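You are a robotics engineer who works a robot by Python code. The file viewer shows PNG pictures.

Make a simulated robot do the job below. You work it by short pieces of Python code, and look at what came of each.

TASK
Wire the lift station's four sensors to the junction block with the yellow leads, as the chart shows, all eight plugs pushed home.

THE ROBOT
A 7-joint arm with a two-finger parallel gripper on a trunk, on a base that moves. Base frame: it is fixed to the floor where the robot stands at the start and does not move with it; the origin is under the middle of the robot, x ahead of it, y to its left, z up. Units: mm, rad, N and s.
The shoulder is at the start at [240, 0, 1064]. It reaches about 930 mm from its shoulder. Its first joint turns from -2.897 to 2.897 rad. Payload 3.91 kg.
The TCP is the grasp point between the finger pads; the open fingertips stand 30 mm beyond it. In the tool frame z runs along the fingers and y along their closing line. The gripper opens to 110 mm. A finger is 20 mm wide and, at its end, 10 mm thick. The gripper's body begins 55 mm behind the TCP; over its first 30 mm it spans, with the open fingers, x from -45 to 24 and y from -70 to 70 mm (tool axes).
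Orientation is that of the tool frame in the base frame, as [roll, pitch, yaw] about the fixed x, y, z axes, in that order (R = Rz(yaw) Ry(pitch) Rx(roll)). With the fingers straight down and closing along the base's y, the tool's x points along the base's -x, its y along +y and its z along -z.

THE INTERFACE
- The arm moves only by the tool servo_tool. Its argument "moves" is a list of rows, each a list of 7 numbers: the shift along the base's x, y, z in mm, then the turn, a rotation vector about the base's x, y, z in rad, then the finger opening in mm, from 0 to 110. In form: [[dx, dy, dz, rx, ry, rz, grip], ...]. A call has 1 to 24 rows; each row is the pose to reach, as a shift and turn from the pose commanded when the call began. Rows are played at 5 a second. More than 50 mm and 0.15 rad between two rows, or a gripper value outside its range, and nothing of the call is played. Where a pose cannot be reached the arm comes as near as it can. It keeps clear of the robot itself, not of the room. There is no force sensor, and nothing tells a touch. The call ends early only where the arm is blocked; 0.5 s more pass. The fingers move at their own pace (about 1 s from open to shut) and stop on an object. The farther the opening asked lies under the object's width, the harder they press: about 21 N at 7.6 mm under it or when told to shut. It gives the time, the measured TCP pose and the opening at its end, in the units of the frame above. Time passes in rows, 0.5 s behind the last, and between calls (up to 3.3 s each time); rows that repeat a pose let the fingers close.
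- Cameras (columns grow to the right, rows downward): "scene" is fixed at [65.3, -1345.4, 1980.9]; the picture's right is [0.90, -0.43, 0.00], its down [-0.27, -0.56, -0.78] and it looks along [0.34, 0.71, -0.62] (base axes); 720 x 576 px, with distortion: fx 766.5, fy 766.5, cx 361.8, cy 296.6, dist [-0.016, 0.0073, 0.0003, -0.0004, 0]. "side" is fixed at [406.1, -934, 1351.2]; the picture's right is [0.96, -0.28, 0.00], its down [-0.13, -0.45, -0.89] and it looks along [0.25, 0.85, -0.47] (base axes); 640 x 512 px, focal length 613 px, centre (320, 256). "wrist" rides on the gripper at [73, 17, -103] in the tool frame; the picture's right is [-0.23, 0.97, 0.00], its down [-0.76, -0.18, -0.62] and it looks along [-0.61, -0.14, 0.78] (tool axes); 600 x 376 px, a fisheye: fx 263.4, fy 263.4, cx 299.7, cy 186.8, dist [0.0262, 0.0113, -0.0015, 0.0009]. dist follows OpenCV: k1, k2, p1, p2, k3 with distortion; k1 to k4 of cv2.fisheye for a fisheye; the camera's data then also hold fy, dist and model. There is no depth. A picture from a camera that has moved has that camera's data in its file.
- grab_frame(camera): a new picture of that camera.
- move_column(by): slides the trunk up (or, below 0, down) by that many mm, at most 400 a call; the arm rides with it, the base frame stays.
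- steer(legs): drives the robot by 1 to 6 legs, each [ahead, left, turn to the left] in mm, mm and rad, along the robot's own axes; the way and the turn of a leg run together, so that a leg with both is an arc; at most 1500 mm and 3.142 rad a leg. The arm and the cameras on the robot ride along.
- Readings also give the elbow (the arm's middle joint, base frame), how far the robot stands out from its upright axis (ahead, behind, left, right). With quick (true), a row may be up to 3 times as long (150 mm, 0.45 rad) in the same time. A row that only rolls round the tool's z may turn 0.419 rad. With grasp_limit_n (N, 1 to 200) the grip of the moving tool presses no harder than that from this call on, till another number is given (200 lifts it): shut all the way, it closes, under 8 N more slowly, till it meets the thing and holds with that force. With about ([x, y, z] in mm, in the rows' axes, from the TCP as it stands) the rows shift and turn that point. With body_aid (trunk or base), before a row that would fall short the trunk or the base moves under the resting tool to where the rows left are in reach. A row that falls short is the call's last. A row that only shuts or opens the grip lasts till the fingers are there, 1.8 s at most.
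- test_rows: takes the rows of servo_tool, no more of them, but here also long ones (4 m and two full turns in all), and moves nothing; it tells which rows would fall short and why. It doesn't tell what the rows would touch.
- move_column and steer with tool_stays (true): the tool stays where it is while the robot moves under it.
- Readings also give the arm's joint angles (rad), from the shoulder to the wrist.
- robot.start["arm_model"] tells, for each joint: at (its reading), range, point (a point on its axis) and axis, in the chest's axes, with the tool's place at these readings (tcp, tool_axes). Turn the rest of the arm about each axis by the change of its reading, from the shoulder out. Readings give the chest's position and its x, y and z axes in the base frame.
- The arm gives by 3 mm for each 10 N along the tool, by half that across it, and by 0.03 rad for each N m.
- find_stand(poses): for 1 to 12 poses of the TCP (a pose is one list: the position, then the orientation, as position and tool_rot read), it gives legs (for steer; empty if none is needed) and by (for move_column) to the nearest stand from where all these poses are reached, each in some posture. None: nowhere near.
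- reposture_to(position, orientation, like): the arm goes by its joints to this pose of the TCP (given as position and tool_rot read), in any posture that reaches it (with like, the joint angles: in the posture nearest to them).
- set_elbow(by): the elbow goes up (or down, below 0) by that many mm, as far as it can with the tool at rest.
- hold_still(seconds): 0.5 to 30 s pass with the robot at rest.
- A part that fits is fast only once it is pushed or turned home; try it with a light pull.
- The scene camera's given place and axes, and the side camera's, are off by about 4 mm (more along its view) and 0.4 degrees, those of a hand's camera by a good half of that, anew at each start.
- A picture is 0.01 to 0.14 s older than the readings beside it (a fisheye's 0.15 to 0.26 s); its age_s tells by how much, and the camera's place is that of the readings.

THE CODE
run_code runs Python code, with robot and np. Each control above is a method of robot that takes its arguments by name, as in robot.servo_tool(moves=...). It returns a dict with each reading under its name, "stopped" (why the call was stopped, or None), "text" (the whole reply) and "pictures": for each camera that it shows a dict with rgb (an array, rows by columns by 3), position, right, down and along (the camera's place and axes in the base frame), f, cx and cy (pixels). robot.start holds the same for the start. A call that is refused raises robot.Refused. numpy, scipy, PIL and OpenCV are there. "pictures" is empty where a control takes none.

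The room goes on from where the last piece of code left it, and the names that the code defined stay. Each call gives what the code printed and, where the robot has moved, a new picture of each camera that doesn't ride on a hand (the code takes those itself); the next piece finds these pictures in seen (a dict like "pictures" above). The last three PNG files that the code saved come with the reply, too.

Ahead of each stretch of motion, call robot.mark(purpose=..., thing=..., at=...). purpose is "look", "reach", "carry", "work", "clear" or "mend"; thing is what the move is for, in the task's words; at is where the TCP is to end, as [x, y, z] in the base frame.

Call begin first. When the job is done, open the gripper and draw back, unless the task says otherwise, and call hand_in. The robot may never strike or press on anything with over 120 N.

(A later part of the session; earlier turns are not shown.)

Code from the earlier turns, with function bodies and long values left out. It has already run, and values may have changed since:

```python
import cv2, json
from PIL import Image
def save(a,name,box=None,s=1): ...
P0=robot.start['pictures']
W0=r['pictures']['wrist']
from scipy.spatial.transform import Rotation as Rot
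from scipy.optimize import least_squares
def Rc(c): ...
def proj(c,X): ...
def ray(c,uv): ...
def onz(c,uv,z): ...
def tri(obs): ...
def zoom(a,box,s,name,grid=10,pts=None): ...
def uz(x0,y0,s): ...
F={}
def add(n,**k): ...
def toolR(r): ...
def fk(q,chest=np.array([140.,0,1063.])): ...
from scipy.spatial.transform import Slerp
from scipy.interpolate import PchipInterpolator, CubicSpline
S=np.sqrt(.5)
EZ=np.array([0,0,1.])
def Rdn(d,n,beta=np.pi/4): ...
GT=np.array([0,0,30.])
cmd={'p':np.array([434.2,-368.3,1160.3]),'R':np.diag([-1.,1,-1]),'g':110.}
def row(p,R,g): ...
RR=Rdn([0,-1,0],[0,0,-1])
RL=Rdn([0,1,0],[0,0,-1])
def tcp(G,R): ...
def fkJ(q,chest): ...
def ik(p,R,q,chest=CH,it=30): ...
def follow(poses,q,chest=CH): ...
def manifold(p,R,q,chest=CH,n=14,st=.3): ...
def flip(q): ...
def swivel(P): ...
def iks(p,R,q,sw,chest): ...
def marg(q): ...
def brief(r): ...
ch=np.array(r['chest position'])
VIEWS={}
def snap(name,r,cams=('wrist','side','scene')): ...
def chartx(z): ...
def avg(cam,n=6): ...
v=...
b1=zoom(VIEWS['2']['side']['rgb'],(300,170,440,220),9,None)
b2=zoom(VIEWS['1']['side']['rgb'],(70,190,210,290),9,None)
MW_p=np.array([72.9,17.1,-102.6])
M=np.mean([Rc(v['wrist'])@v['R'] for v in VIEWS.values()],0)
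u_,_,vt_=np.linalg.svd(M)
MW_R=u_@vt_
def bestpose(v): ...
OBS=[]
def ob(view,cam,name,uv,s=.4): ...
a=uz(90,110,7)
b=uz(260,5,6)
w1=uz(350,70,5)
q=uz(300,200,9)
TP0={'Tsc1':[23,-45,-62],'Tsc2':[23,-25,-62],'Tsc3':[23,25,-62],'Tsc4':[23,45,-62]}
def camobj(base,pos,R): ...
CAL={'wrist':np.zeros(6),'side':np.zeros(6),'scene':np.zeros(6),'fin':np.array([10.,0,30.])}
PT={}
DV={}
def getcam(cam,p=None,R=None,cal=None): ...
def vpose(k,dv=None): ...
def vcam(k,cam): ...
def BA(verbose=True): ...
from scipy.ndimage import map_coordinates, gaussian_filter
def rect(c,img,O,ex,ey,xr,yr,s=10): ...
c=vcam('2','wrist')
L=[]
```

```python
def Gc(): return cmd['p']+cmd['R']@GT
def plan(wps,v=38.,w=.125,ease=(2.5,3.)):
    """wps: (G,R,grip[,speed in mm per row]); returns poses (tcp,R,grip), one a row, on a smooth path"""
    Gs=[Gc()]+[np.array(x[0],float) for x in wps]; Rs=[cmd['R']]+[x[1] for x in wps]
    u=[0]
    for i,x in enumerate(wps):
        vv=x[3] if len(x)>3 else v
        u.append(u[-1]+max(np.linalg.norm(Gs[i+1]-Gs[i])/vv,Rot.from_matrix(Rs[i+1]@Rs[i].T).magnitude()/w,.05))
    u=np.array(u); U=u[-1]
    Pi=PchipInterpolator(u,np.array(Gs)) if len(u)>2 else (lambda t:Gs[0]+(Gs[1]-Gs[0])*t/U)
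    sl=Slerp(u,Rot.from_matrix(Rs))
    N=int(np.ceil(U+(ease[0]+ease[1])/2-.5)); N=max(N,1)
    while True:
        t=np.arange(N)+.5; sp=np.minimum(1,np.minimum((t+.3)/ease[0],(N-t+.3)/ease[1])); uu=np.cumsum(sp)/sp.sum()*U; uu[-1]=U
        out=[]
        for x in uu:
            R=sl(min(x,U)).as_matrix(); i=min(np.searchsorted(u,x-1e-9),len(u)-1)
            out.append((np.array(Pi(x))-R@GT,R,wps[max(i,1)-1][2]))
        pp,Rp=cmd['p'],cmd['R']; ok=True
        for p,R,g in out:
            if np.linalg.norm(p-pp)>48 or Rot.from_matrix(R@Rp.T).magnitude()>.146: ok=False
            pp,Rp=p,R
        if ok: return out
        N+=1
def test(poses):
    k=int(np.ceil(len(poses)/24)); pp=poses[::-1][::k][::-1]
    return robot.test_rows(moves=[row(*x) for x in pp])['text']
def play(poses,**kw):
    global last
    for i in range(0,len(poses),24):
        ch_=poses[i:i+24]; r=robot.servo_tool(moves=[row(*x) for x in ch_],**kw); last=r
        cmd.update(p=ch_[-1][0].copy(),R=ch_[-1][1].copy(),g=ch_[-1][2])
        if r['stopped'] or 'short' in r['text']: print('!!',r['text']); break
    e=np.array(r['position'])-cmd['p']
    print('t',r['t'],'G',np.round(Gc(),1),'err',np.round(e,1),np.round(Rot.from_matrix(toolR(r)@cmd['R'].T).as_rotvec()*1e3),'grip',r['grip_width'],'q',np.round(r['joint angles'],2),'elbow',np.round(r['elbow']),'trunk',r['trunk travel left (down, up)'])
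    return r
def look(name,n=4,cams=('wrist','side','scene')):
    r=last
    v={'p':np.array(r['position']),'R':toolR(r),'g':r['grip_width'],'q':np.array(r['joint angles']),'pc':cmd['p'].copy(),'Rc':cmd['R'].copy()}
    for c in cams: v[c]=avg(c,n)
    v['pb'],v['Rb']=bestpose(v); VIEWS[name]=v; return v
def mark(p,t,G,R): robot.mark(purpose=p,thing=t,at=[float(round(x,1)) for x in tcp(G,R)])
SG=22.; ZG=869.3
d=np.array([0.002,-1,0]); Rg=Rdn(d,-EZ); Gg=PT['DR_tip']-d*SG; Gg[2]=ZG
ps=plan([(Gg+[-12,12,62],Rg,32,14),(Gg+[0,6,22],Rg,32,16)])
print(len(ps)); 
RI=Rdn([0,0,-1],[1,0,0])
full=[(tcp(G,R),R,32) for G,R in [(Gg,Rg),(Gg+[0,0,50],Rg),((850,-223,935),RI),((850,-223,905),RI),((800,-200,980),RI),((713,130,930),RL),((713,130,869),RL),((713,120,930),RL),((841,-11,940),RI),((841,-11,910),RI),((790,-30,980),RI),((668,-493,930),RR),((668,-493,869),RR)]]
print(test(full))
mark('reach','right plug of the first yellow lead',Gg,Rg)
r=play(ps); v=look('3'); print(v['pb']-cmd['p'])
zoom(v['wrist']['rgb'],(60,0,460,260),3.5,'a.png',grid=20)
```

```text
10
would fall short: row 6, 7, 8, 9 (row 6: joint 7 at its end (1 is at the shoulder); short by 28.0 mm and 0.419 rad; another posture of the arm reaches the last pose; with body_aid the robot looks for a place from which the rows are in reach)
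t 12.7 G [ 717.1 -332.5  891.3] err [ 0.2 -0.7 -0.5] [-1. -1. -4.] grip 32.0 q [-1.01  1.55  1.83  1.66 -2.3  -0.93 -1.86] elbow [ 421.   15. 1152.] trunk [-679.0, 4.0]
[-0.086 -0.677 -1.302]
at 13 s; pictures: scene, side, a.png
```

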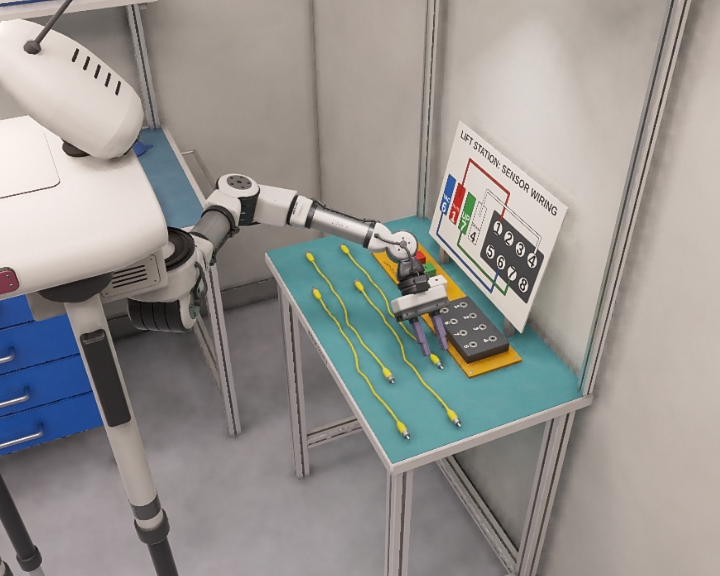

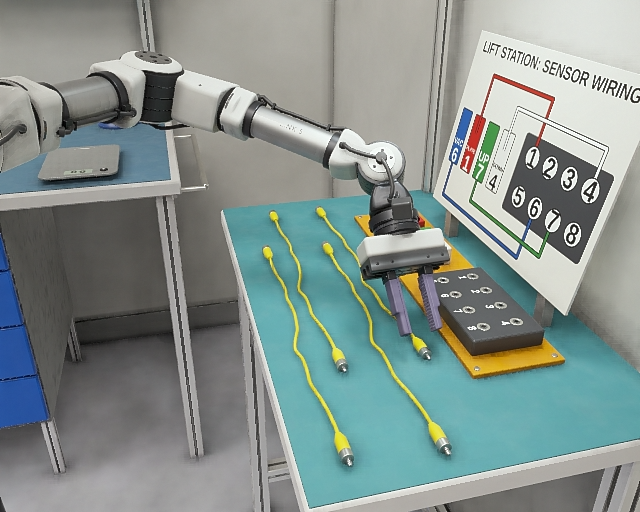

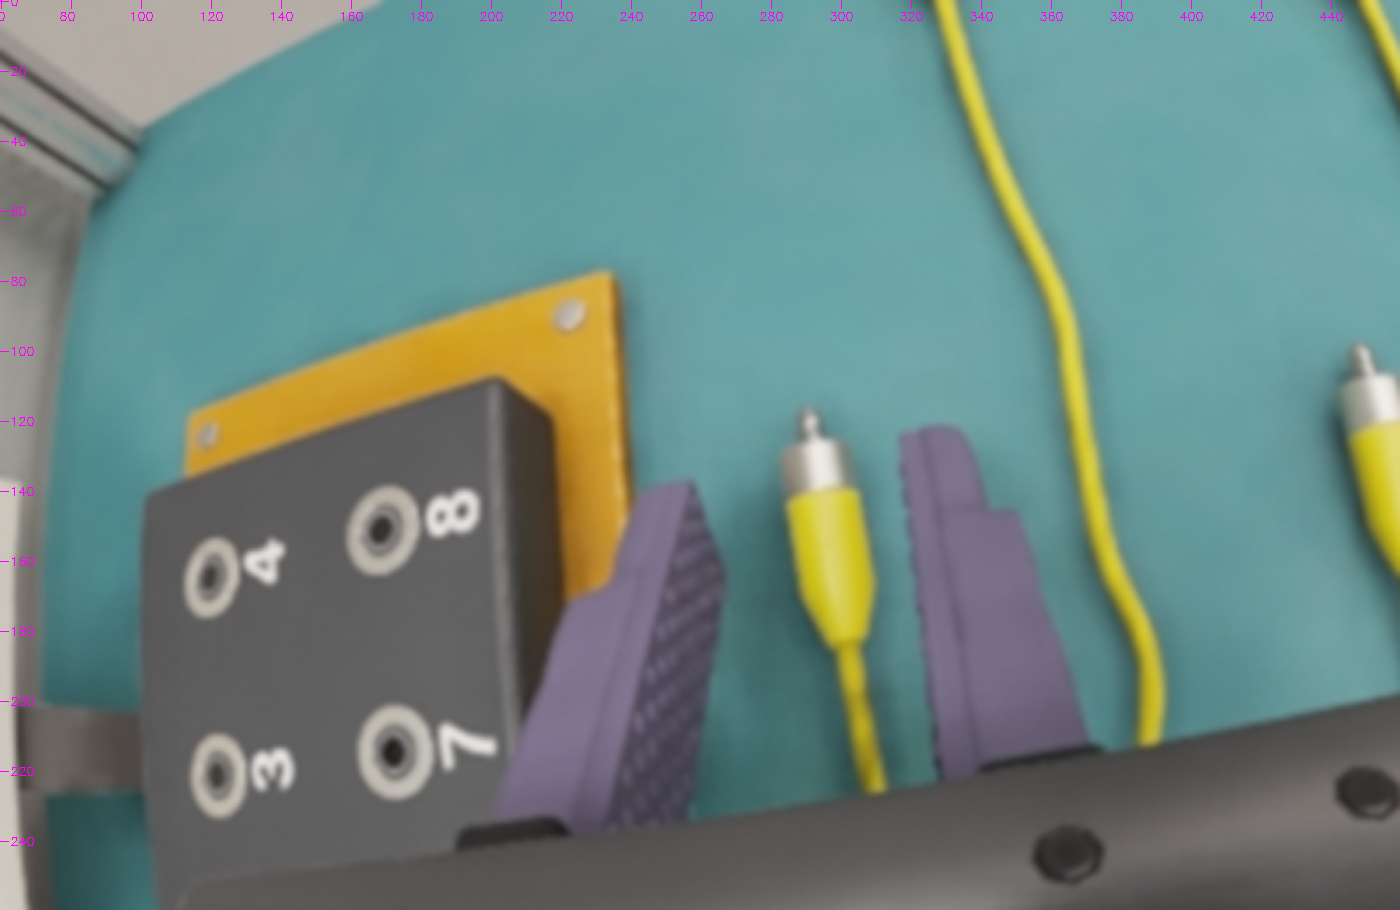

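```python
def T(L): 
    t=robot.test_rows(moves=[row(tcp(G,R),R,32) for G,R in L])['text']; return t
base=[((850,-223,935),RI),((800,-200,980),RI)]
print(T(base+[((713,130,930),RL)]))
sl=Slerp([0,1],Rot.from_matrix([RI,RL]))
L=base+[(np.array((800,-200,980))*(1-s)+np.array((713,130,930))*s,sl(s).as_matrix()) for s in np.linspace(0,1,13)[1:]]
print(T(L))
ch=np.array(last['chest position'])
qs=follow([(tcp(G,R),R) for G,R in L],np.array(last['joint angles']),ch)
for q in qs: P=fkJ(q,ch)[3]; print(np.round(q,2),np.round(P[3]),round(swivel(P),2))
print(swivel(fkJ(np.array(last['joint angles']),ch)[3]))
```

```text
would fall short: row 3 (row 3: joint 7 at its end (1 is at the shoulder); short by 28.0 mm and 0.419 rad; another posture of the arm reaches the last pose; with body_aid the robot looks for a place from which the rows are in reach)
would fall short: row 14 (row 14: joint 6 at its end (1 is at the shoulder); short by 22.0 mm and 4.852 rad; another posture of the arm reaches the last pose; with body_aid the robot looks for a place from which the rows are in reach)
[-0.88  1.95  2.07  1.84 -0.87 -0.64 -1.49] [ 440.  -28. 1284.] 0.96
[-1.04  2.09  2.    2.03 -0.91 -0.62 -1.5 ] [ 389.  -11. 1333.] 0.91
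[-1.01  2.21  2.12  1.98 -1.18 -0.48 -1.19] [ 385.  -33. 1367.] 0.76
[-0.99  2.26  2.19  1.92 -1.5  -0.45 -0.76] [ 384.  -45. 1381.] 0.68
[-1.01  2.23  2.17  1.86 -1.7  -0.55 -0.39] [ 382.  -36. 1374.] 0.71
[-1.02  2.2   2.16  1.79 -1.78 -0.67 -0.12] [ 382.  -29. 1365.] 0.74
[-1.02  2.18  2.17  1.73 -1.82 -0.78  0.08] [ 386.  -27. 1358.] 0.75
[-1.    2.17  2.19  1.68 -1.82 -0.88  0.26] [ 392.  -27. 1353.] 0.74
[-0.97  2.15  2.23  1.63 -1.8  -0.95  0.41] [ 398.  -28. 1347.] 0.72
[-0.95  2.14  2.27  1.59 -1.76 -1.02  0.55] [ 406.  -31. 1342.] 0.7
[-0.92  2.13  2.32  1.56 -1.71 -1.06  0.67] [ 413.  -33. 1337.] 0.67
[-0.9   2.12  2.38  1.54 -1.64 -1.1   0.78] [ 419.  -35. 1332.] 0.63
[-0.88  2.1   2.44  1.53 -1.56 -1.11  0.87] [ 425.  -37. 1327.] 0.59
[-0.86  2.09  2.5   1.53 -1.46 -1.12  0.96] [ 430.  -38. 1321.] 0.55
1.4061321502696584
at 13 s; pictures: scene, side
```

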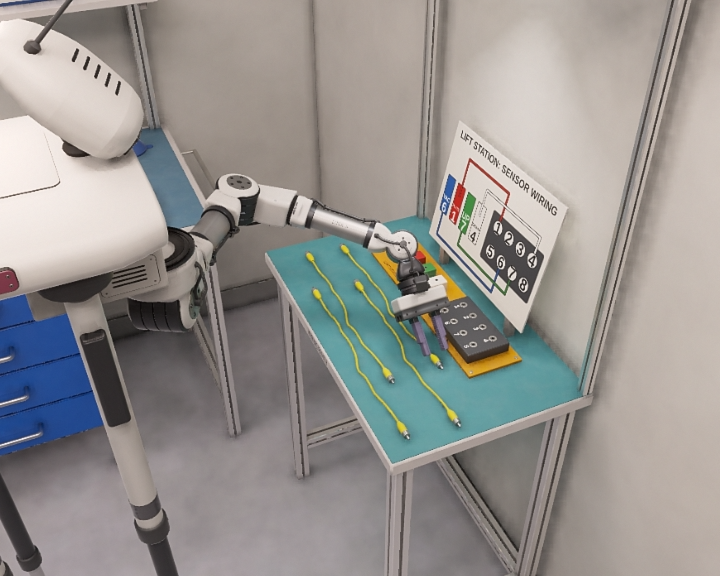

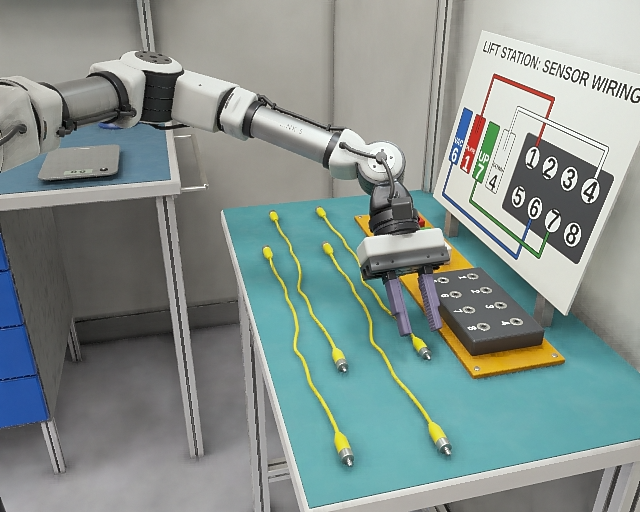

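```python
def ringfit(k,cam,name,show=None):
    """centre of a block socket's light ring, by template fit on the socket's plane"""
    c=vcam(k,cam); img=cv2.cvtColor(VIEWS[k][cam]['rgb'],cv2.COLOR_RGB2GRAY).astype(float); X0=PT[name]
    uv0=proj(c,X0)[0]; ang=np.linspace(0,2*np.pi,48,endpoint=False); circ=np.stack([np.cos(ang),np.sin(ang),0*ang],1)
    g=gaussian_filter(img,.5)
    def samp(r,d): 
        uv=proj(c,X0+r*circ)+d; return map_coordinates(g,[uv[:,1],uv[:,0]],order=3,mode='nearest')
    from scipy.optimize import minimize
    f=lambda d:-(samp(6.,d).mean()+samp(6.8,d).mean()-samp(8.6,d).mean()-samp(3.2,d).mean())
    best=min([np.array([i,j])*.75 for i in range(-3,4) for j in range(-3,4)],key=f)
    s=minimize(f,best,method='Nelder-Mead',options={'xatol':.02,'fatol':.01,'initial_simplex':best+np.array([[0,0],[.4,0],[0,.4]])})
    return uv0+s.x,s.x,-s.fun
v=VIEWS['3']; a=uz(60,0,3.5)
for n,p in [('4',(211,577)),('8',(383,530)),('3',(219,775)),('7',(395,752))]:
    uv,d_,sc=ringfit('3','wrist',n); print(n,uv,a(*p),d_,sc); ob('3','wrist',n,uv,.2)
for n,p,s in [('s3',(569,314),.4),('s4',(207,434),.4),('DR_tip',(808,406),.8),('DR_tail',(850,644),.8),('BR_tip',(1358,343),.8),('Fmu',(692,479),.7),('Fml',(727,585),.7),('Fpu',(899,435),.7)]: ob('3','wrist',n,a(*p),s)
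# refit the rings in the fixed cameras as well
for cam in ('side','scene'):
    VIEWS['0'][cam]=VIEWS['1'][cam]
    for n in '12345678':
        uv,d_,sc=ringfit('0',cam,n); print(cam,n,uv-F[n][cam],round(sc))
b1=zoom(v['side']['rgb'],(350,240,460,370),9,None); b2=zoom(v['scene']['rgb'],(385,285,455,375),13,None)
Image.fromarray(np.hstack([b1,b2])).save('c.png')
```

```text
4 [120.201 164.612] [119.929 164.5  ] [2.329 0.334] 102.47212698323959
8 [169.554 151.105] [169.071 151.071] [2.694 0.684] 105.46989485319504
3 [122.244 220.967] [122.214 221.071] [ 2.196 -0.134] 104.9691019691055
7 [172.887 214.249] [172.5 214.5] [2.329 0.082] 120.25650748181667
side 1 [-0.458  0.16 ] 109
side 2 [-0.109  0.181] 117
side 3 [-0.586  0.031] 119
side 4 [-0.298  0.11 ] 136
side 5 [-0.258  0.093] 135
side 6 [-0.4    0.086] 121
side 7 [-0.099  0.153] 130
side 8 [-0.085  0.117] 127
scene 1 [ 0.007 -0.151] 67
scene 2 [ 0.003 -0.048] 66
scene 3 [-0.065 -0.007] 79
scene 4 [-0.004 -0.042] 80
scene 5 [ 0.093 -0.162] 73
scene 6 [-0.031  0.115] 81
scene 7 [ 0.059 -0.035] 87
scene 8 [ 0.074 -0.021] 95
at 13 s; pictures: c.png
```

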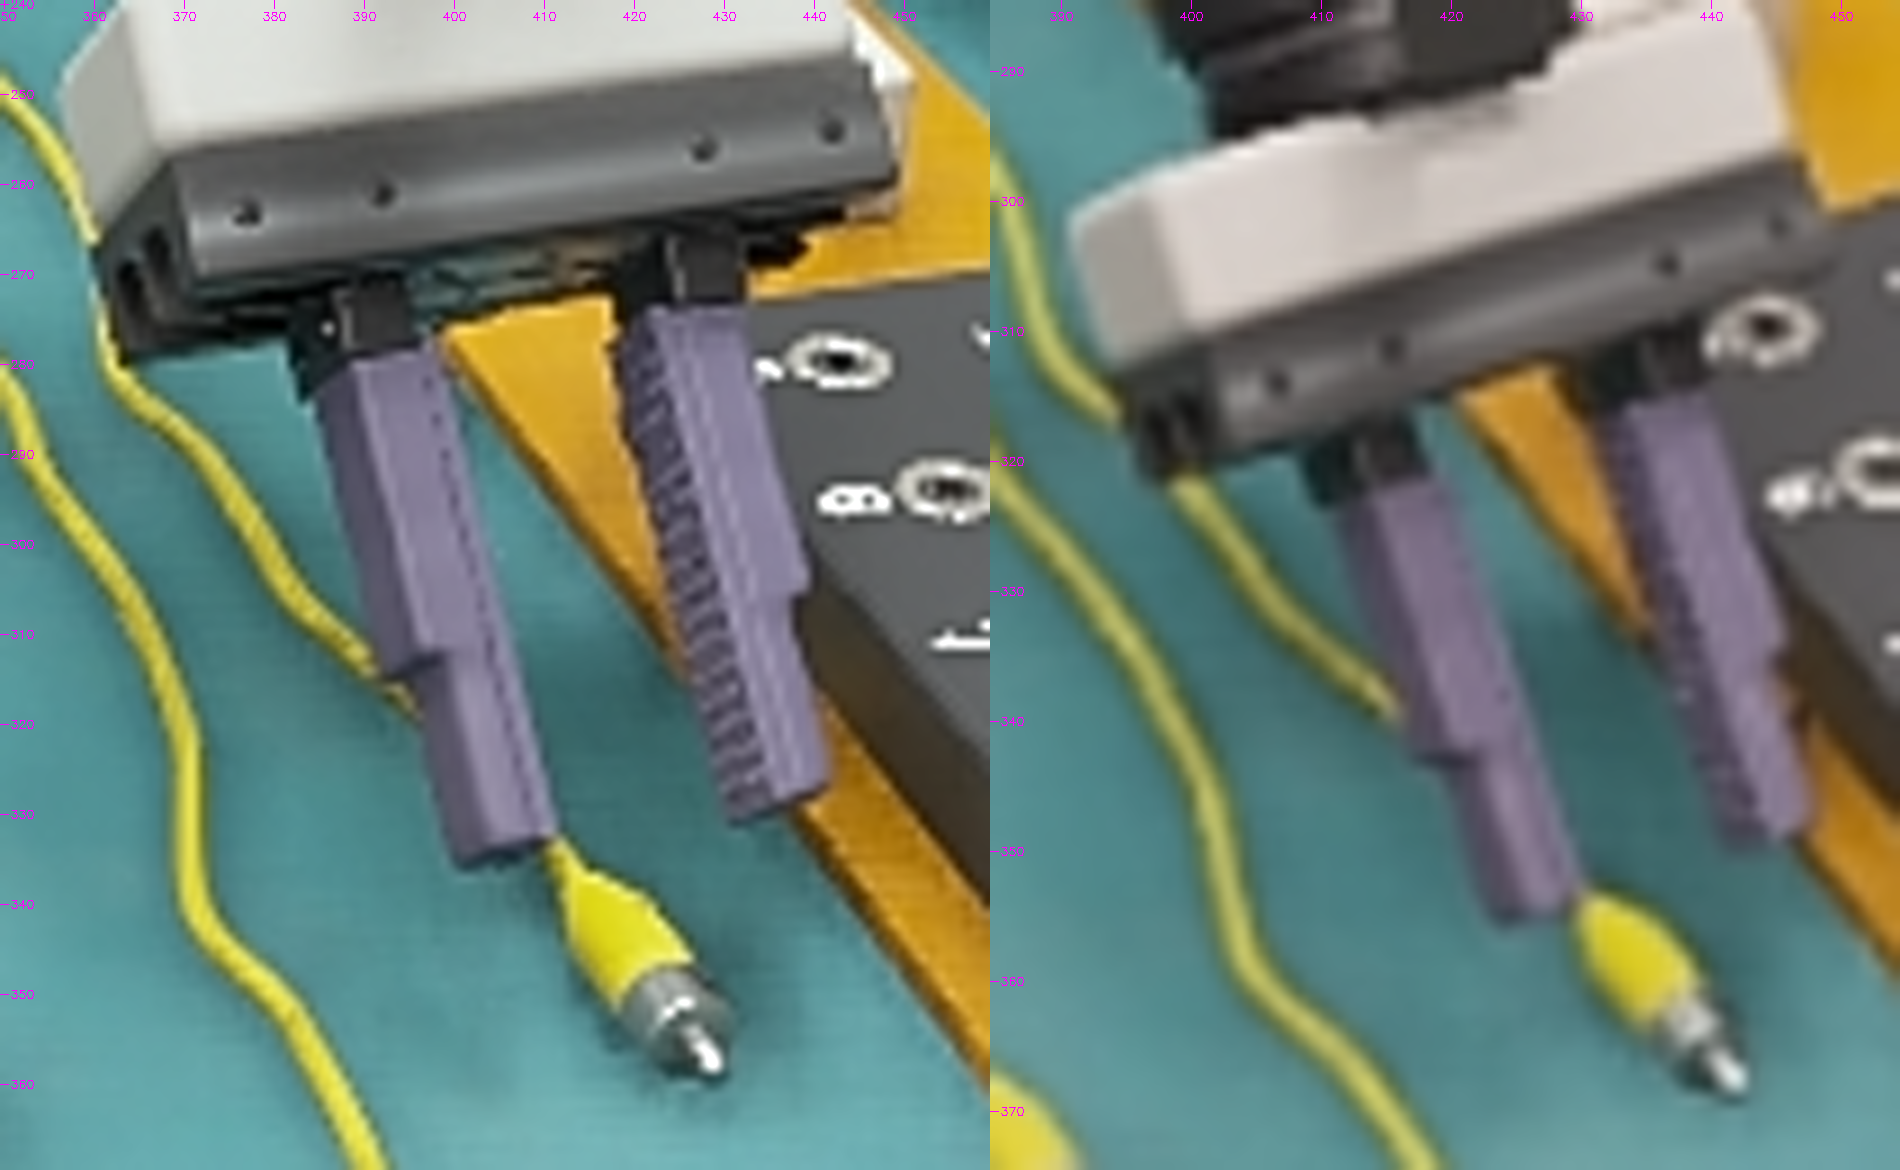

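```python
for cam in ('side','scene'):
    for n in '12345678':
        uv,d_,sc=ringfit('0',cam,n)
        OBS[:]=[o for o in OBS if not(o[0]=='0' and o[1]==cam and o[2]==n)]; ob('0',cam,n,uv,.15)
for n in '48':
    if n=='4':
        uv,d_,sc=ringfit('2','wrist',n); OBS[:]=[o for o in OBS if not(o[0]=='2' and o[1]=='wrist' and o[2]==n)]; ob('2','wrist',n,uv,.2)
q=uz(350,240,9)
for n,p in [('Tsc4',(247,213)),('Tsc3',(383,194)),('Tsc2',(703,149)),('Tsc1',(831,131))]: ob('3','side',n,q(*p),.3)
ob('3','side','Fpu',q(557,836),.6); ob('3','side','Fmu',q(775,797),.6); ob('3','side','Fml',q(729,826),.6)
q=uz(385,285,13)
for n,p in [('Tsc4',(1278-990,383)),('Tsc3',(1392-990,349)),('Tsc2',(1665-990,264)),('Tsc1',(1777-990,228))]: ob('3','scene',n,q(*p),.3)
BA()
PROF=[(0,1.2),(1,2.2),(10,2.2),(10,7),(19.5,7),(37,7),(47,3.5)]
def plugview(k,cam,tip,u,s=14,c=None):
    c=c or vcam(k,cam); u=u/np.linalg.norm(u); e=np.cross(u,tip-c['position']); e/=np.linalg.norm(e)
    b=rect(c,VIEWS[k][cam]['rgb'],tip,u,e,(-14,62),(-16,16),s)
    for sg in(-1,1):
        pts=np.array([[(x+14)*s,(sg*y+16)*s] for x,y in PROF],np.int32); cv2.polylines(b,[pts],False,(255,0,0),1)
    return b
u=PT['DR_tail']-PT['DR_tip']
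Image.fromarray(np.vstack([plugview('3',c,PT['DR_tip'],u) for c in('wrist','side','scene')])).save('a.png')
```

```text
cost 52.522984873019965 375
wrist [-1.761  4.393  1.128  2.326 -2.178 -0.656] +- [0.362 0.167 0.762 1.611 1.163 1.337]
side [ 0.263  1.043 -0.477  0.577 -0.097 -1.285] +- [1.446 1.291 1.541 1.443 1.782 1.554]
scene [ 1.384 -3.24   1.51  -1.365  3.317 -3.81 ] +- [2.791 2.607 3.014 1.67  1.742 1.82 ]
fin [ 9.836  0.896 29.667] +- [0.193 0.18  0.623]
view 0 [ 0.056 -0.276 -0.016 -0.513 -0.153 -0.747]
view 1 [-0.009  0.175  0.089  0.527 -0.084  0.2  ]
view 2 [-0.111  0.404 -0.179  0.634  3.059 -0.552]
view 3 [ 0.039 -0.257  0.088 -0.604 -3.098  0.844]
1 [ 849.7 -223.   892.8] [0.7 0.8 0.7]
2 [ 848.7 -265.1  892.8] [0.7 0.7 0.7]
3 [ 846.8 -307.4  892.9] [0.6 0.6 0.7]
4 [ 845.9 -349.2  892.8] [0.6 0.6 0.7]
5 [ 801.8 -221.5  892.8] [0.6 0.8 0.7]
6 [ 800.4 -263.6  892.8] [0.6 0.7 0.7]
7 [ 799.1 -306.   892.8] [0.5 0.6 0.7]
8 [ 797.9 -347.7  892.8] [0.5 0.6 0.7]
AL_tail [578.1 -31.2 867.6] [1.2 1.9 1. ]
AR_tail [ 563.8 -454.3  867.9] [0.8 0.9 0.9]
AR_tip [ 562.3 -501.3  867.6] [0.8 0.9 1. ]
BL_tail [620.1 113.8 867.7] [1.4 2.5 1. ]
BR_tail [ 606.7 -306.8  867.8] [0.7 0.8 0.9]
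BR_tip [ 605.8 -354.2  867.2] [0.6 0.7 0.9]
CL_tail [680.8 -45.8 867.7] [1.3 1.8 1. ]
CR_tail [ 668.1 -469.   867.8] [0.8 0.9 0.9]
CR_tip [ 666.8 -515.4  867.6] [0.9 0.9 1. ]
DL_tail [713.4 107.4 867.6] [1.5 2.4 1. ]
DR_tail [ 717.  -313.3  867.5] [0.6 0.7 0.9]
DR_tip [ 717.2 -360.6  867.7] [0.6 0.7 0.9]
Tsc1 [ 23.2 -46.2 -64.6] [0.3 0.2 0.7]
Tsc2 [ 23.2 -25.4 -64.6] [0.3 0.2 0.7]
Tsc3 [ 23.1  25.4 -64.5] [0.3 0.1 0.7]
Tsc4 [ 23.2  46.2 -64.6] [0.3 0.2 0.7]
blue [842.6  43.8 898.8] [1.5 2.6 1.5]
blueL [ 902.8 -249.5  928.1] [5.9 8.  5.8]
chBL [910.6  44.5 909.9] [4.5 7.  4.2]
chBR [ 895.7 -380.5  912.5] [1.3 1.  1.3]
chTL [ 971.7   39.  1206.4] [3.9 6.2 2.2]
gl2 [914.5 -82.5 950.6] [5.3 8.4 4.9]
green [839.4 -66.9 898.8] [1.4 2.3 1.5]
greenL [ 905.9 -294.4  951.7] [5.8 7.3 5.3]
red [840.7 -12.  898.8] [1.5 2.5 1.5]
s1 [779.3  84.2 867.4] [1.1 1.5 0.8]
s2 [889.4  78.  867.4] [1.3 1.8 0.8]
s3 [ 765.7 -395.8  867.4] [0.5 0.6 0.7]
s4 [ 875.3 -399.5  867.5] [0.7 0.7 0.7]
tFL [533.1 209.4 861.8] [2.2 8.8 4.9]
white [ 837.5 -121.7  898.8] [1.4 2.1 1.5]
  big ('2', 'wrist', '8', array([0.648, 0.064]), 0.3)
  big ('3', 'wrist', '8', array([-0.546, -0.05 ]), 0.2)
  big ('3', 'wrist', 'BR_tip', array([ 1.666, -0.219]), 0.8)
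  big ('3', 'wrist', 'Fml', array([ 0.485, -2.043]), 0.7)
at 13 s; pictures: a.png
```

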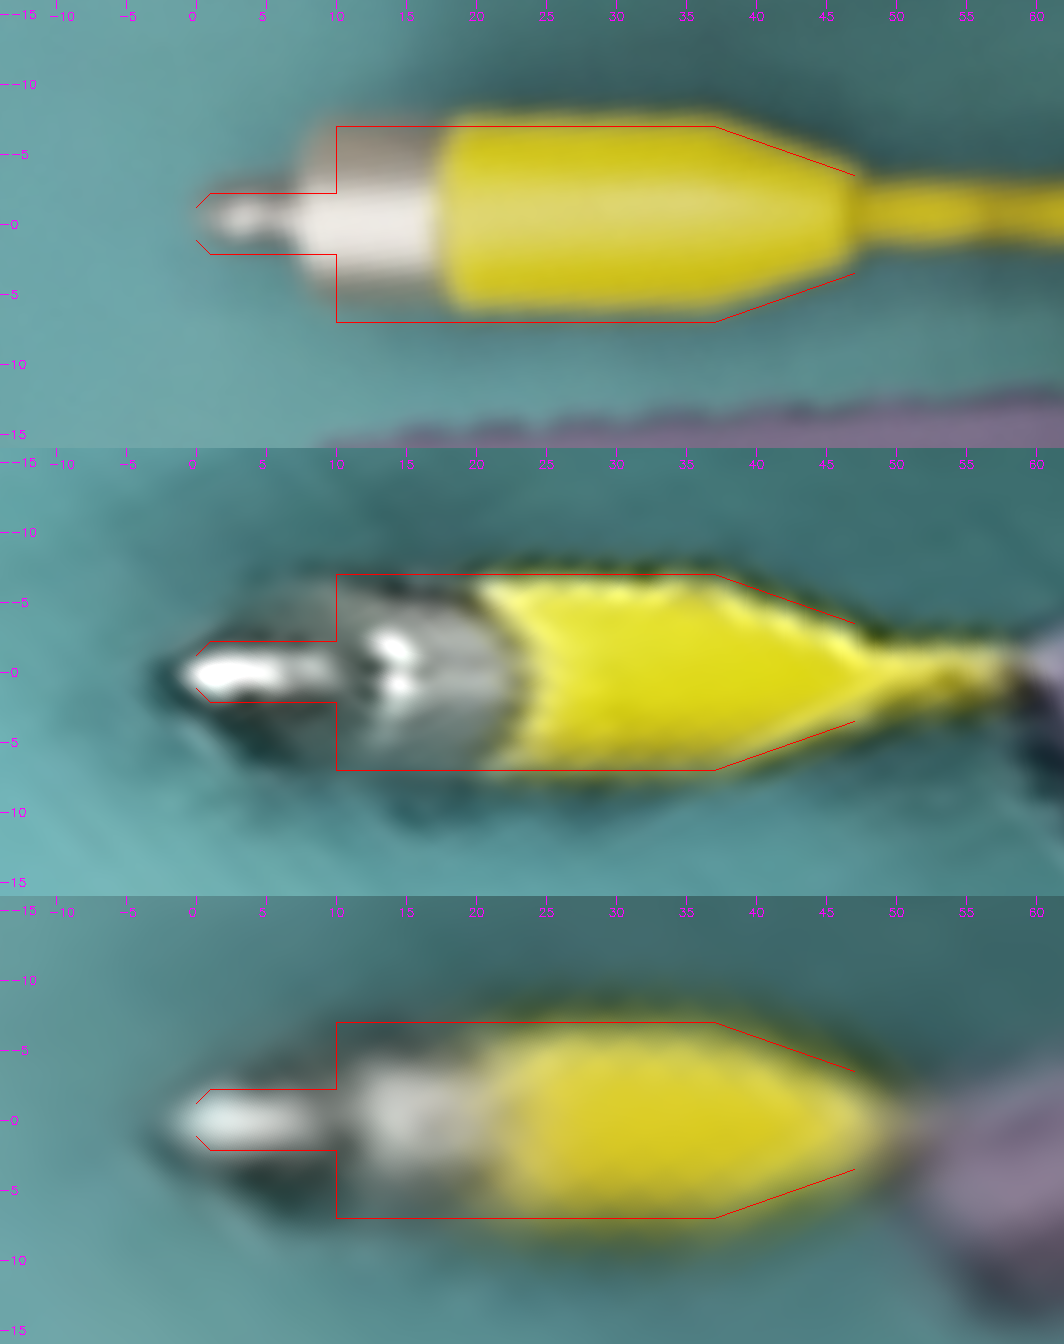

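```python
def boxpts(xr,yr,zr,st=6):
    g=[np.linspace(a,b,max(2,int(np.ceil((b-a)/st))+1)) for a,b in(xr,yr,zr)]
    P=np.stack(np.meshgrid(*g,indexing='ij'),-1); m=np.zeros(P.shape[:3],bool); m[[0,-1]]=True; m[:,[0,-1]]=True; m[:,:,[0,-1]]=True
    return P[m]
BODY=np.vstack([boxpts((-45,24),(-70,70),(-110,-55),10),boxpts((-42,42),(-42,42),(-250,-110),14)])
CAMB=boxpts((62,108),(2,44),(-135,-85),8)
def fingers(g): 
    return np.vstack([boxpts((-10,10),sorted((s*g/2,s*(g/2+t))),zr,4) for s in(-1,1) for t,zr in((11,(5,30)),(17,(-55,5)))])
BX=(PT['4']-PT['1']); BX[2]=0; BX/=np.linalg.norm(BX); BN=np.array([-BX[1],BX[0],0])   # BX along the board (to -y), BN toward the chart
def boxd(X,c,h):
    q=np.abs(np.stack([(X-c)@BN,(X-c)@BX,(X-c)[:,2]],1))-h
    return np.linalg.norm(np.maximum(q,0),axis=1)+np.minimum(q.max(1),0)
STAND=[]
def clear(X):
    d={'table':(X[:,2]-860.5).min()}
    cb=np.mean([PT[n] for n in '12345678'],0); d['block']=boxd(X,cb+[0,0,-20]-BN*4,np.array([48,88,20.])).min()
    d['sens']=min(boxd(X,PT[n]+[0,0,-20]-BN*8,np.array([30,16,20.])).min() for n in('blue','red','green','white'))
    d['chart']=((897+(X[:,1]+380)*.03+(X[:,2]-911)*.207-X[:,0])*.98)[(X[:,2]>895)&(X[:,2]<1230)].min(initial=999)
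    if STAND: d['plugs']=min(boxd(X,PT[n]+[0,0,19],np.array([7,7,19.])).min() for n in STAND)
    return d
def check(ps):
    out={}
    for nm,f in(('fing',fingers),('body',lambda g:BODY),('cam',lambda g:CAMB)):
        D=[clear(p+f(max(g,13))@R.T) for p,R,g in ps]; out[nm]={k:round(float(min(d[k] for d in D)),1) for k in D[0]}
    for k in out: print('  ',k,out[k])
import inspect
Gg=PT['DR_tip']-d*SG; Gg[2]=869.5; Gg[0]+=0.3
ps=plan([(Gg,Rg,32,8)],ease=(1.5,2.5)); ps+=[(ps[-1][0],Rg,32),(ps[-1][0],Rg,0)]
print(len(ps)); check(ps)
r=play(ps); v=look('4'); print(v['pb']-cmd['p'])
zoom(v['wrist']['rgb'],(200,80,400,240),6,'a.png',grid=10)
```

```text
7
   fing {'table': 1.9, 'block': 20.1, 'sens': 144.8, 'chart': 142.2}
   body {'table': 37.3, 'block': 4.9, 'sens': 81.5, 'chart': 108.8}
   cam {'table': 134.2, 'block': 116.1, 'sens': 202.4, 'chart': 197.3}
t 14.7 G [ 717.5 -338.6  869.5] err [-0.3  0.2  0.2] [-1. -2. -3.] grip 12.5 q [-1.    1.52  1.86  1.64 -2.28 -0.91 -1.86] elbow [ 425.   12. 1138.] trunk [-679.0, 4.0]
[-0.216  0.077 -0.198]
at 15 s; pictures: scene, side, a.png
```

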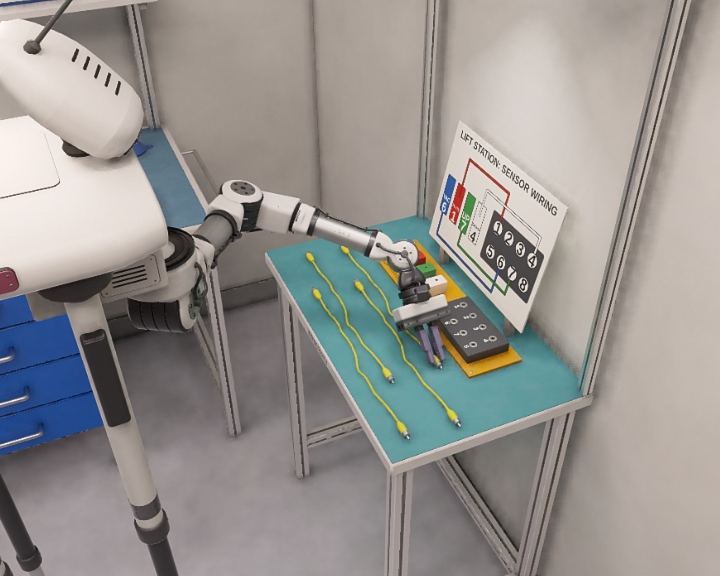

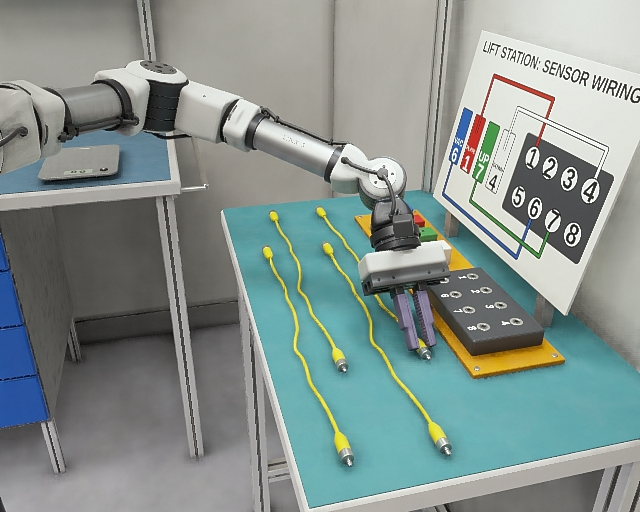

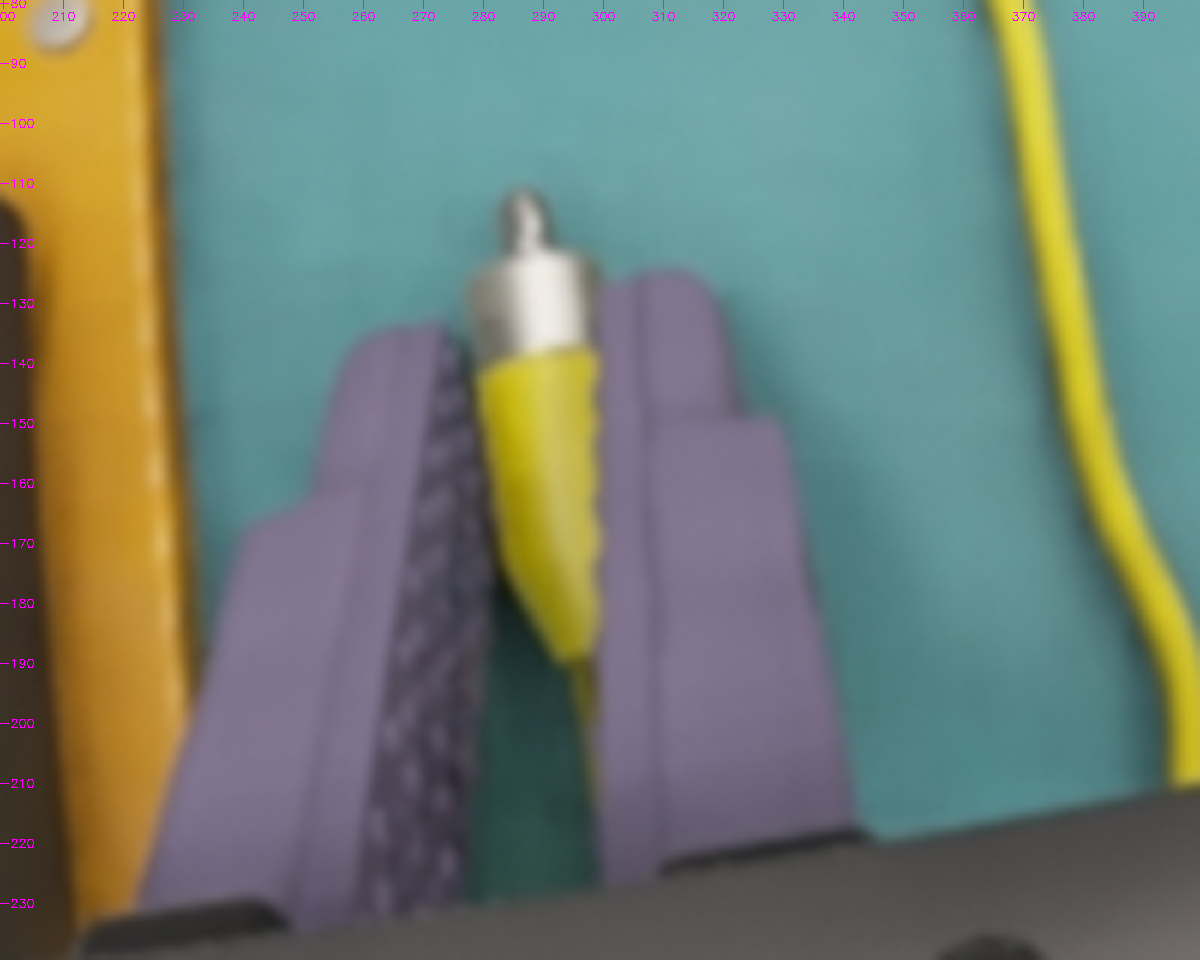

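```python
v=VIEWS['4']; p4,R4=vpose('4')
tipT=R4.T@(PT['DR_tip']-p4); uT=R4.T@np.array([0,1.,0]); print('tip in tool',tipT,uT,'pred px',proj(vcam('4','wrist'),PT['DR_tip']))
TIP0=np.array([S*SG-S*1.7,0,30+S*SG+S*1.7]); print(TIP0)
def G_for(tipW,R,tipT): return np.array(tipW,float)-R@(tipT-GT)
def slerp(Ra,Rb,s): return Slerp([0,1],Rot.from_matrix([Ra,Rb]))(s).as_matrix()
RI=Rdn(-EZ,[1,0,0])
Gh=G_for(PT['1']+[0,0,10],RI,TIP0); print(Gh)
G0=Gc()
ps=plan([(G0+[0,8,28],slerp(Rg,RI,.04),0,18),((765,-268,948),slerp(Rg,RI,.5),0),(Gh+[-14,-2,20],slerp(Rg,RI,.95),0),(Gh,RI,0,12)])
print(len(ps)); check(ps); print(test(ps))
mark('carry','right plug of the first lead, to socket 1',Gh+[0,0,-20],RI)
r=play(ps); v=look('5'); print(v['pb']-cmd['p'])
save(v['wrist']['rgb'],'a.png',s=2.5)
zoom(v['wrist']['rgb'],(230,60,350,180),9,'b.png',grid=10,pts=proj(vcam('5','wrist'),[PT['1'],v['pb']+v['Rb']@TIP0]))
```

```text
tip in tool [14.457 -0.035 46.76 ] [-0.707  0.002 -0.707] pred px [[285.885 110.871]]
[14.354  0.    46.758]
[ 848.011 -223.048  924.831]
22
   fing {'table': 7.8, 'block': 24.9, 'sens': 70.3, 'chart': 49.4}
   body {'table': 43.5, 'block': 12.3, 'sens': 76.5, 'chart': 99.7}
   cam {'table': 69.3, 'block': 85.1, 'sens': 108.0, 'chart': 185.7}
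every row is in reach
t 19.4 G [ 848.  -223.   924.8] err [ 0.  -0.7 -1.5] [-0.  0.  3.] grip 12.4 q [-0.94  1.81  1.95  1.85 -0.85 -0.76 -1.36] elbow [ 432.   -4. 1235.] trunk [-679.0, 4.0]
[-1.262 -0.808 -1.378]
at 19 s; pictures: scene, side, a.png, b.png
```

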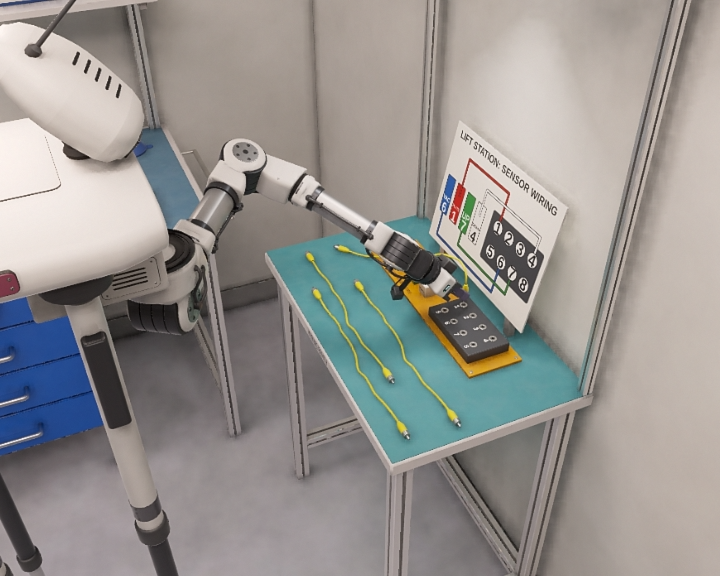

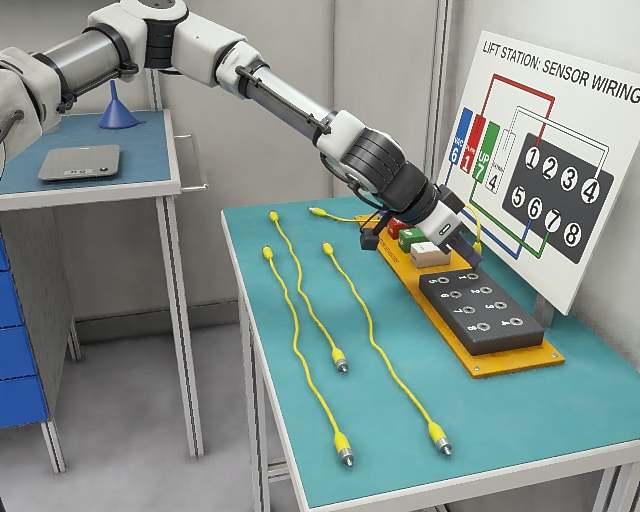

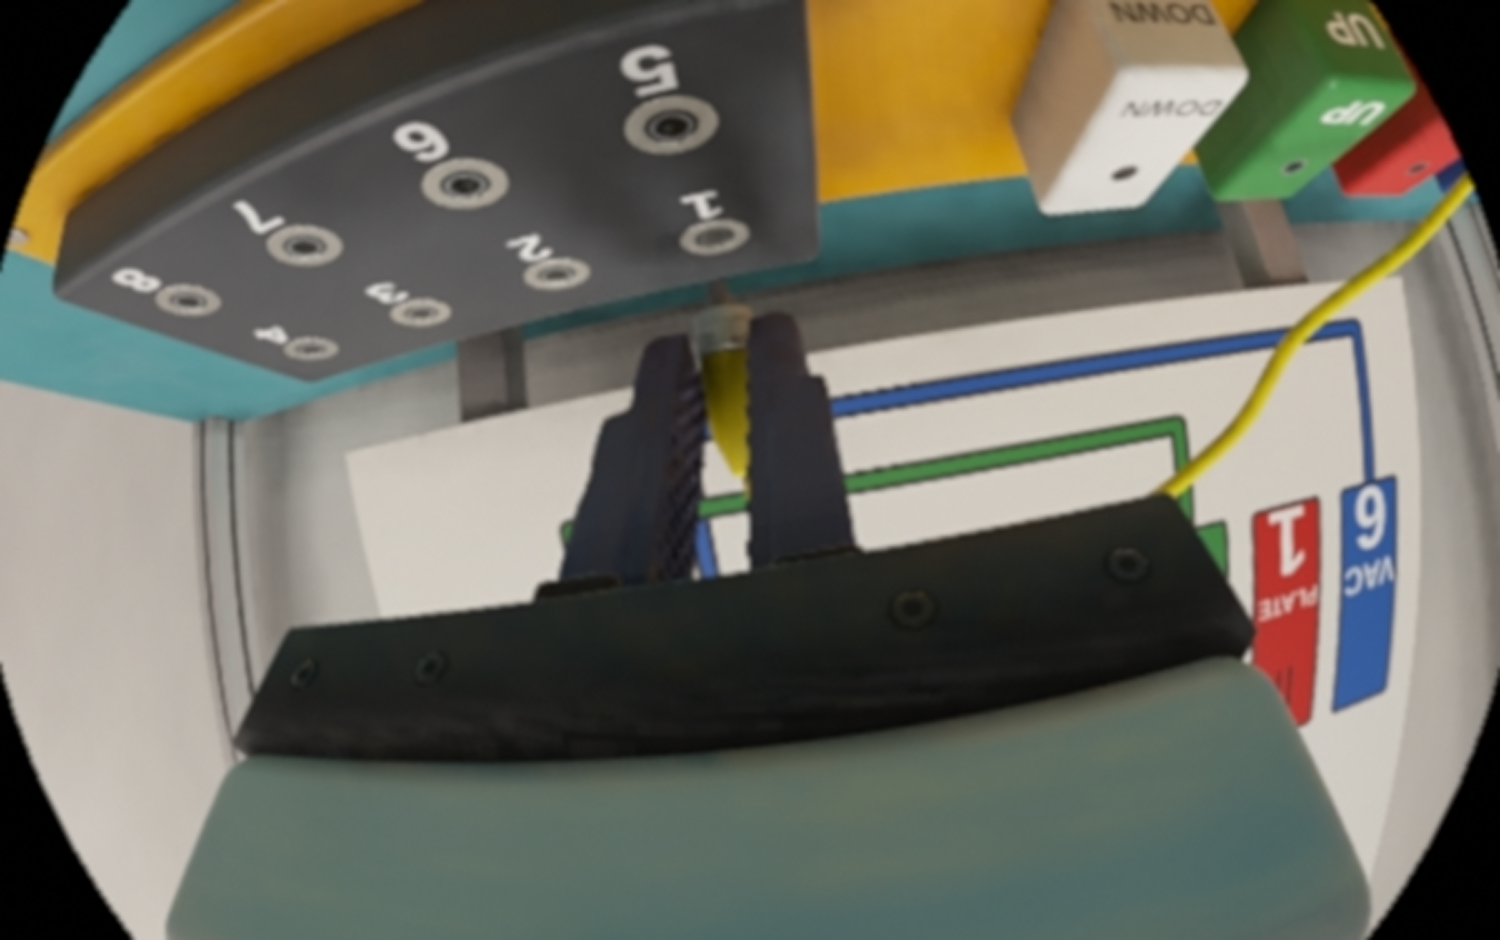

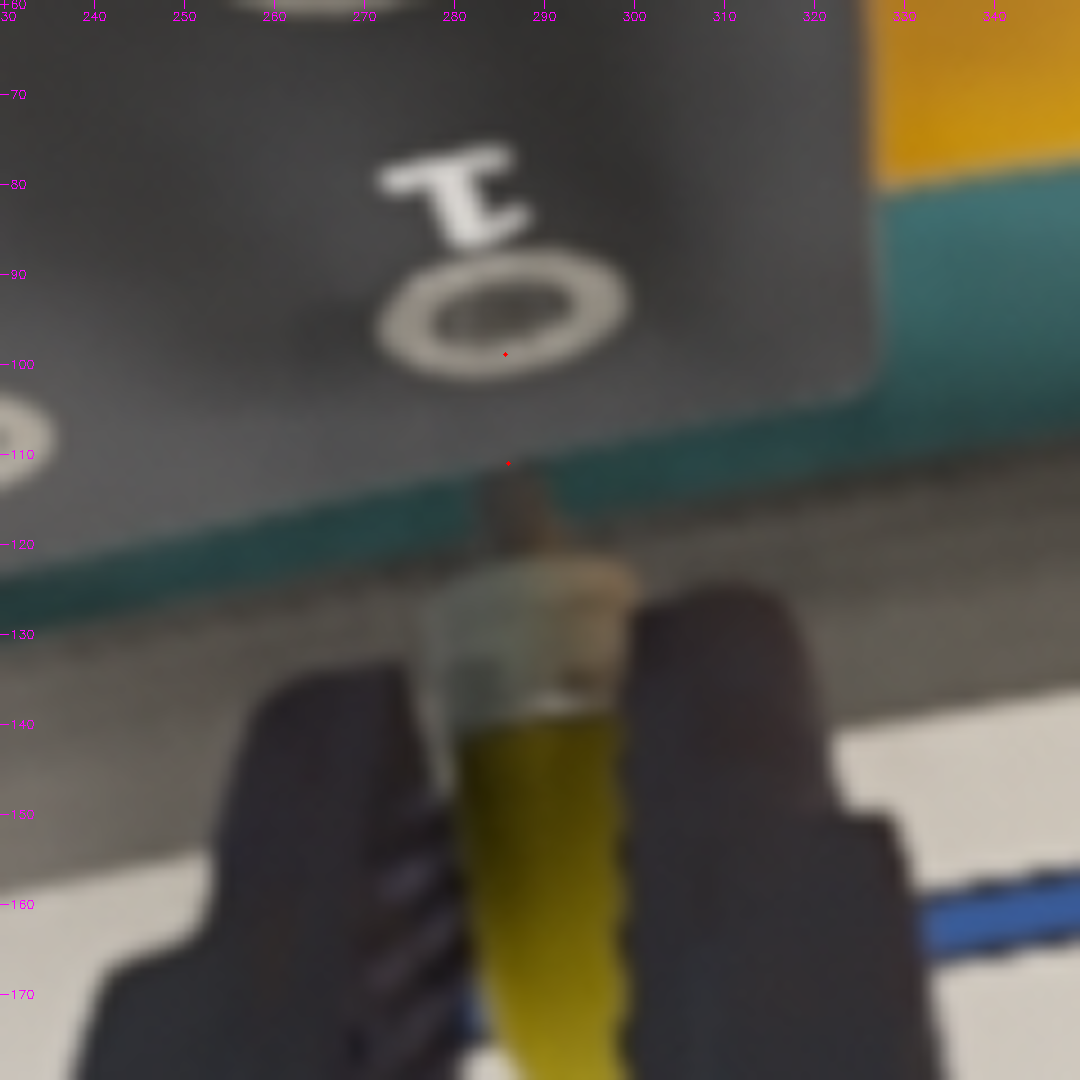

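```python
def ringfit(k,cam,name,uv=None,rng=6):
    c=vcam(k,cam); img=cv2.cvtColor(VIEWS[k][cam]['rgb'],cv2.COLOR_RGB2GRAY).astype(float); X0=PT[name]
    uv0=proj(c,X0)[0]; ang=np.linspace(0,2*np.pi,48,endpoint=False); circ=np.stack([np.cos(ang),np.sin(ang),0*ang],1)
    g=gaussian_filter(img,.5); U={r:proj(c,X0+r*circ) for r in(6.,6.8,9.,3.4)}
    def samp(r,d): 
        uv=U[r]+d; return map_coordinates(g,[uv[:,1],uv[:,0]],order=1,mode='nearest')
    from scipy.optimize import minimize
    f=lambda d:-(samp(6.,d).mean()+samp(6.8,d).mean()-samp(9.,d).mean()-samp(3.4,d).mean())
    st=np.zeros(2) if uv is None else np.array(uv)-uv0
    best=min([st+np.array([i,j]) for i in range(-rng,rng+1) for j in range(-rng,rng+1)],key=f)
    s=minimize(f,best,method='Nelder-Mead',options={'xatol':.02,'fatol':.01,'initial_simplex':best+np.array([[0,0],[.4,0],[0,.4]])})
    return uv0+s.x,s.x,-s.fun
a=uz(0,0,2.5)
for n,p in [('1',(714,236)),('2',(557,273)),('3',(420,312)),('4',(311,348)),('5',(672,125)),('6',(465,183)),('7',(305,245)),('8',(187,300))]:
    uv,d_,sc=ringfit('5','wrist',n,a(*p),2); print(n,uv,uv-a(*p),d_,round(sc)); ob('5','wrist',n,uv,.2)
zoom(v['wrist']['rgb'],(420,30,600,130),7,'a.png')
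zoom(v['side']['rgb'],(430,190,510,300),10,'b.png')
for n in '4837':
    uv,d_,sc=ringfit('4','wrist',n); print('v4',n,d_,round(sc))
    if sc>70: ob('4','wrist',n,uv,.2)
zoom(v['scene']['rgb'],(320,220,490,320),8,'c.png')
```

```text
1 [285.429  94.351] [0.129 0.251] [-0.185 -4.526] 88
2 [222.26  109.034] [-0.24   0.134] [ 0.17  -5.229] 77
3 [167.782 124.646] [0.082 0.146] [ 0.806 -5.267] 64
4 [123.891 139.034] [-0.209  0.134] [-0.046 -5.359] 46
5 [267.997  49.507] [-0.503 -0.193] [ 0.948 -6.018] 110
6 [185.422  72.757] [-0.278 -0.143] [ 1.874 -7.1  ] 113
7 [121.445  97.491] [-0.255 -0.209] [ 2.275 -7.587] 90
8 [ 74.615 119.499] [ 0.115 -0.201] [ 0.821 -7.113] 66
v4 4 [-1.402  0.765] 100
v4 8 [-1.268  1.273] 111
v4 3 [-1.636  1.339] 99
v4 7 [-1.158  1.597] 120
at 19 s; pictures: a.png, b.png, c.png
```

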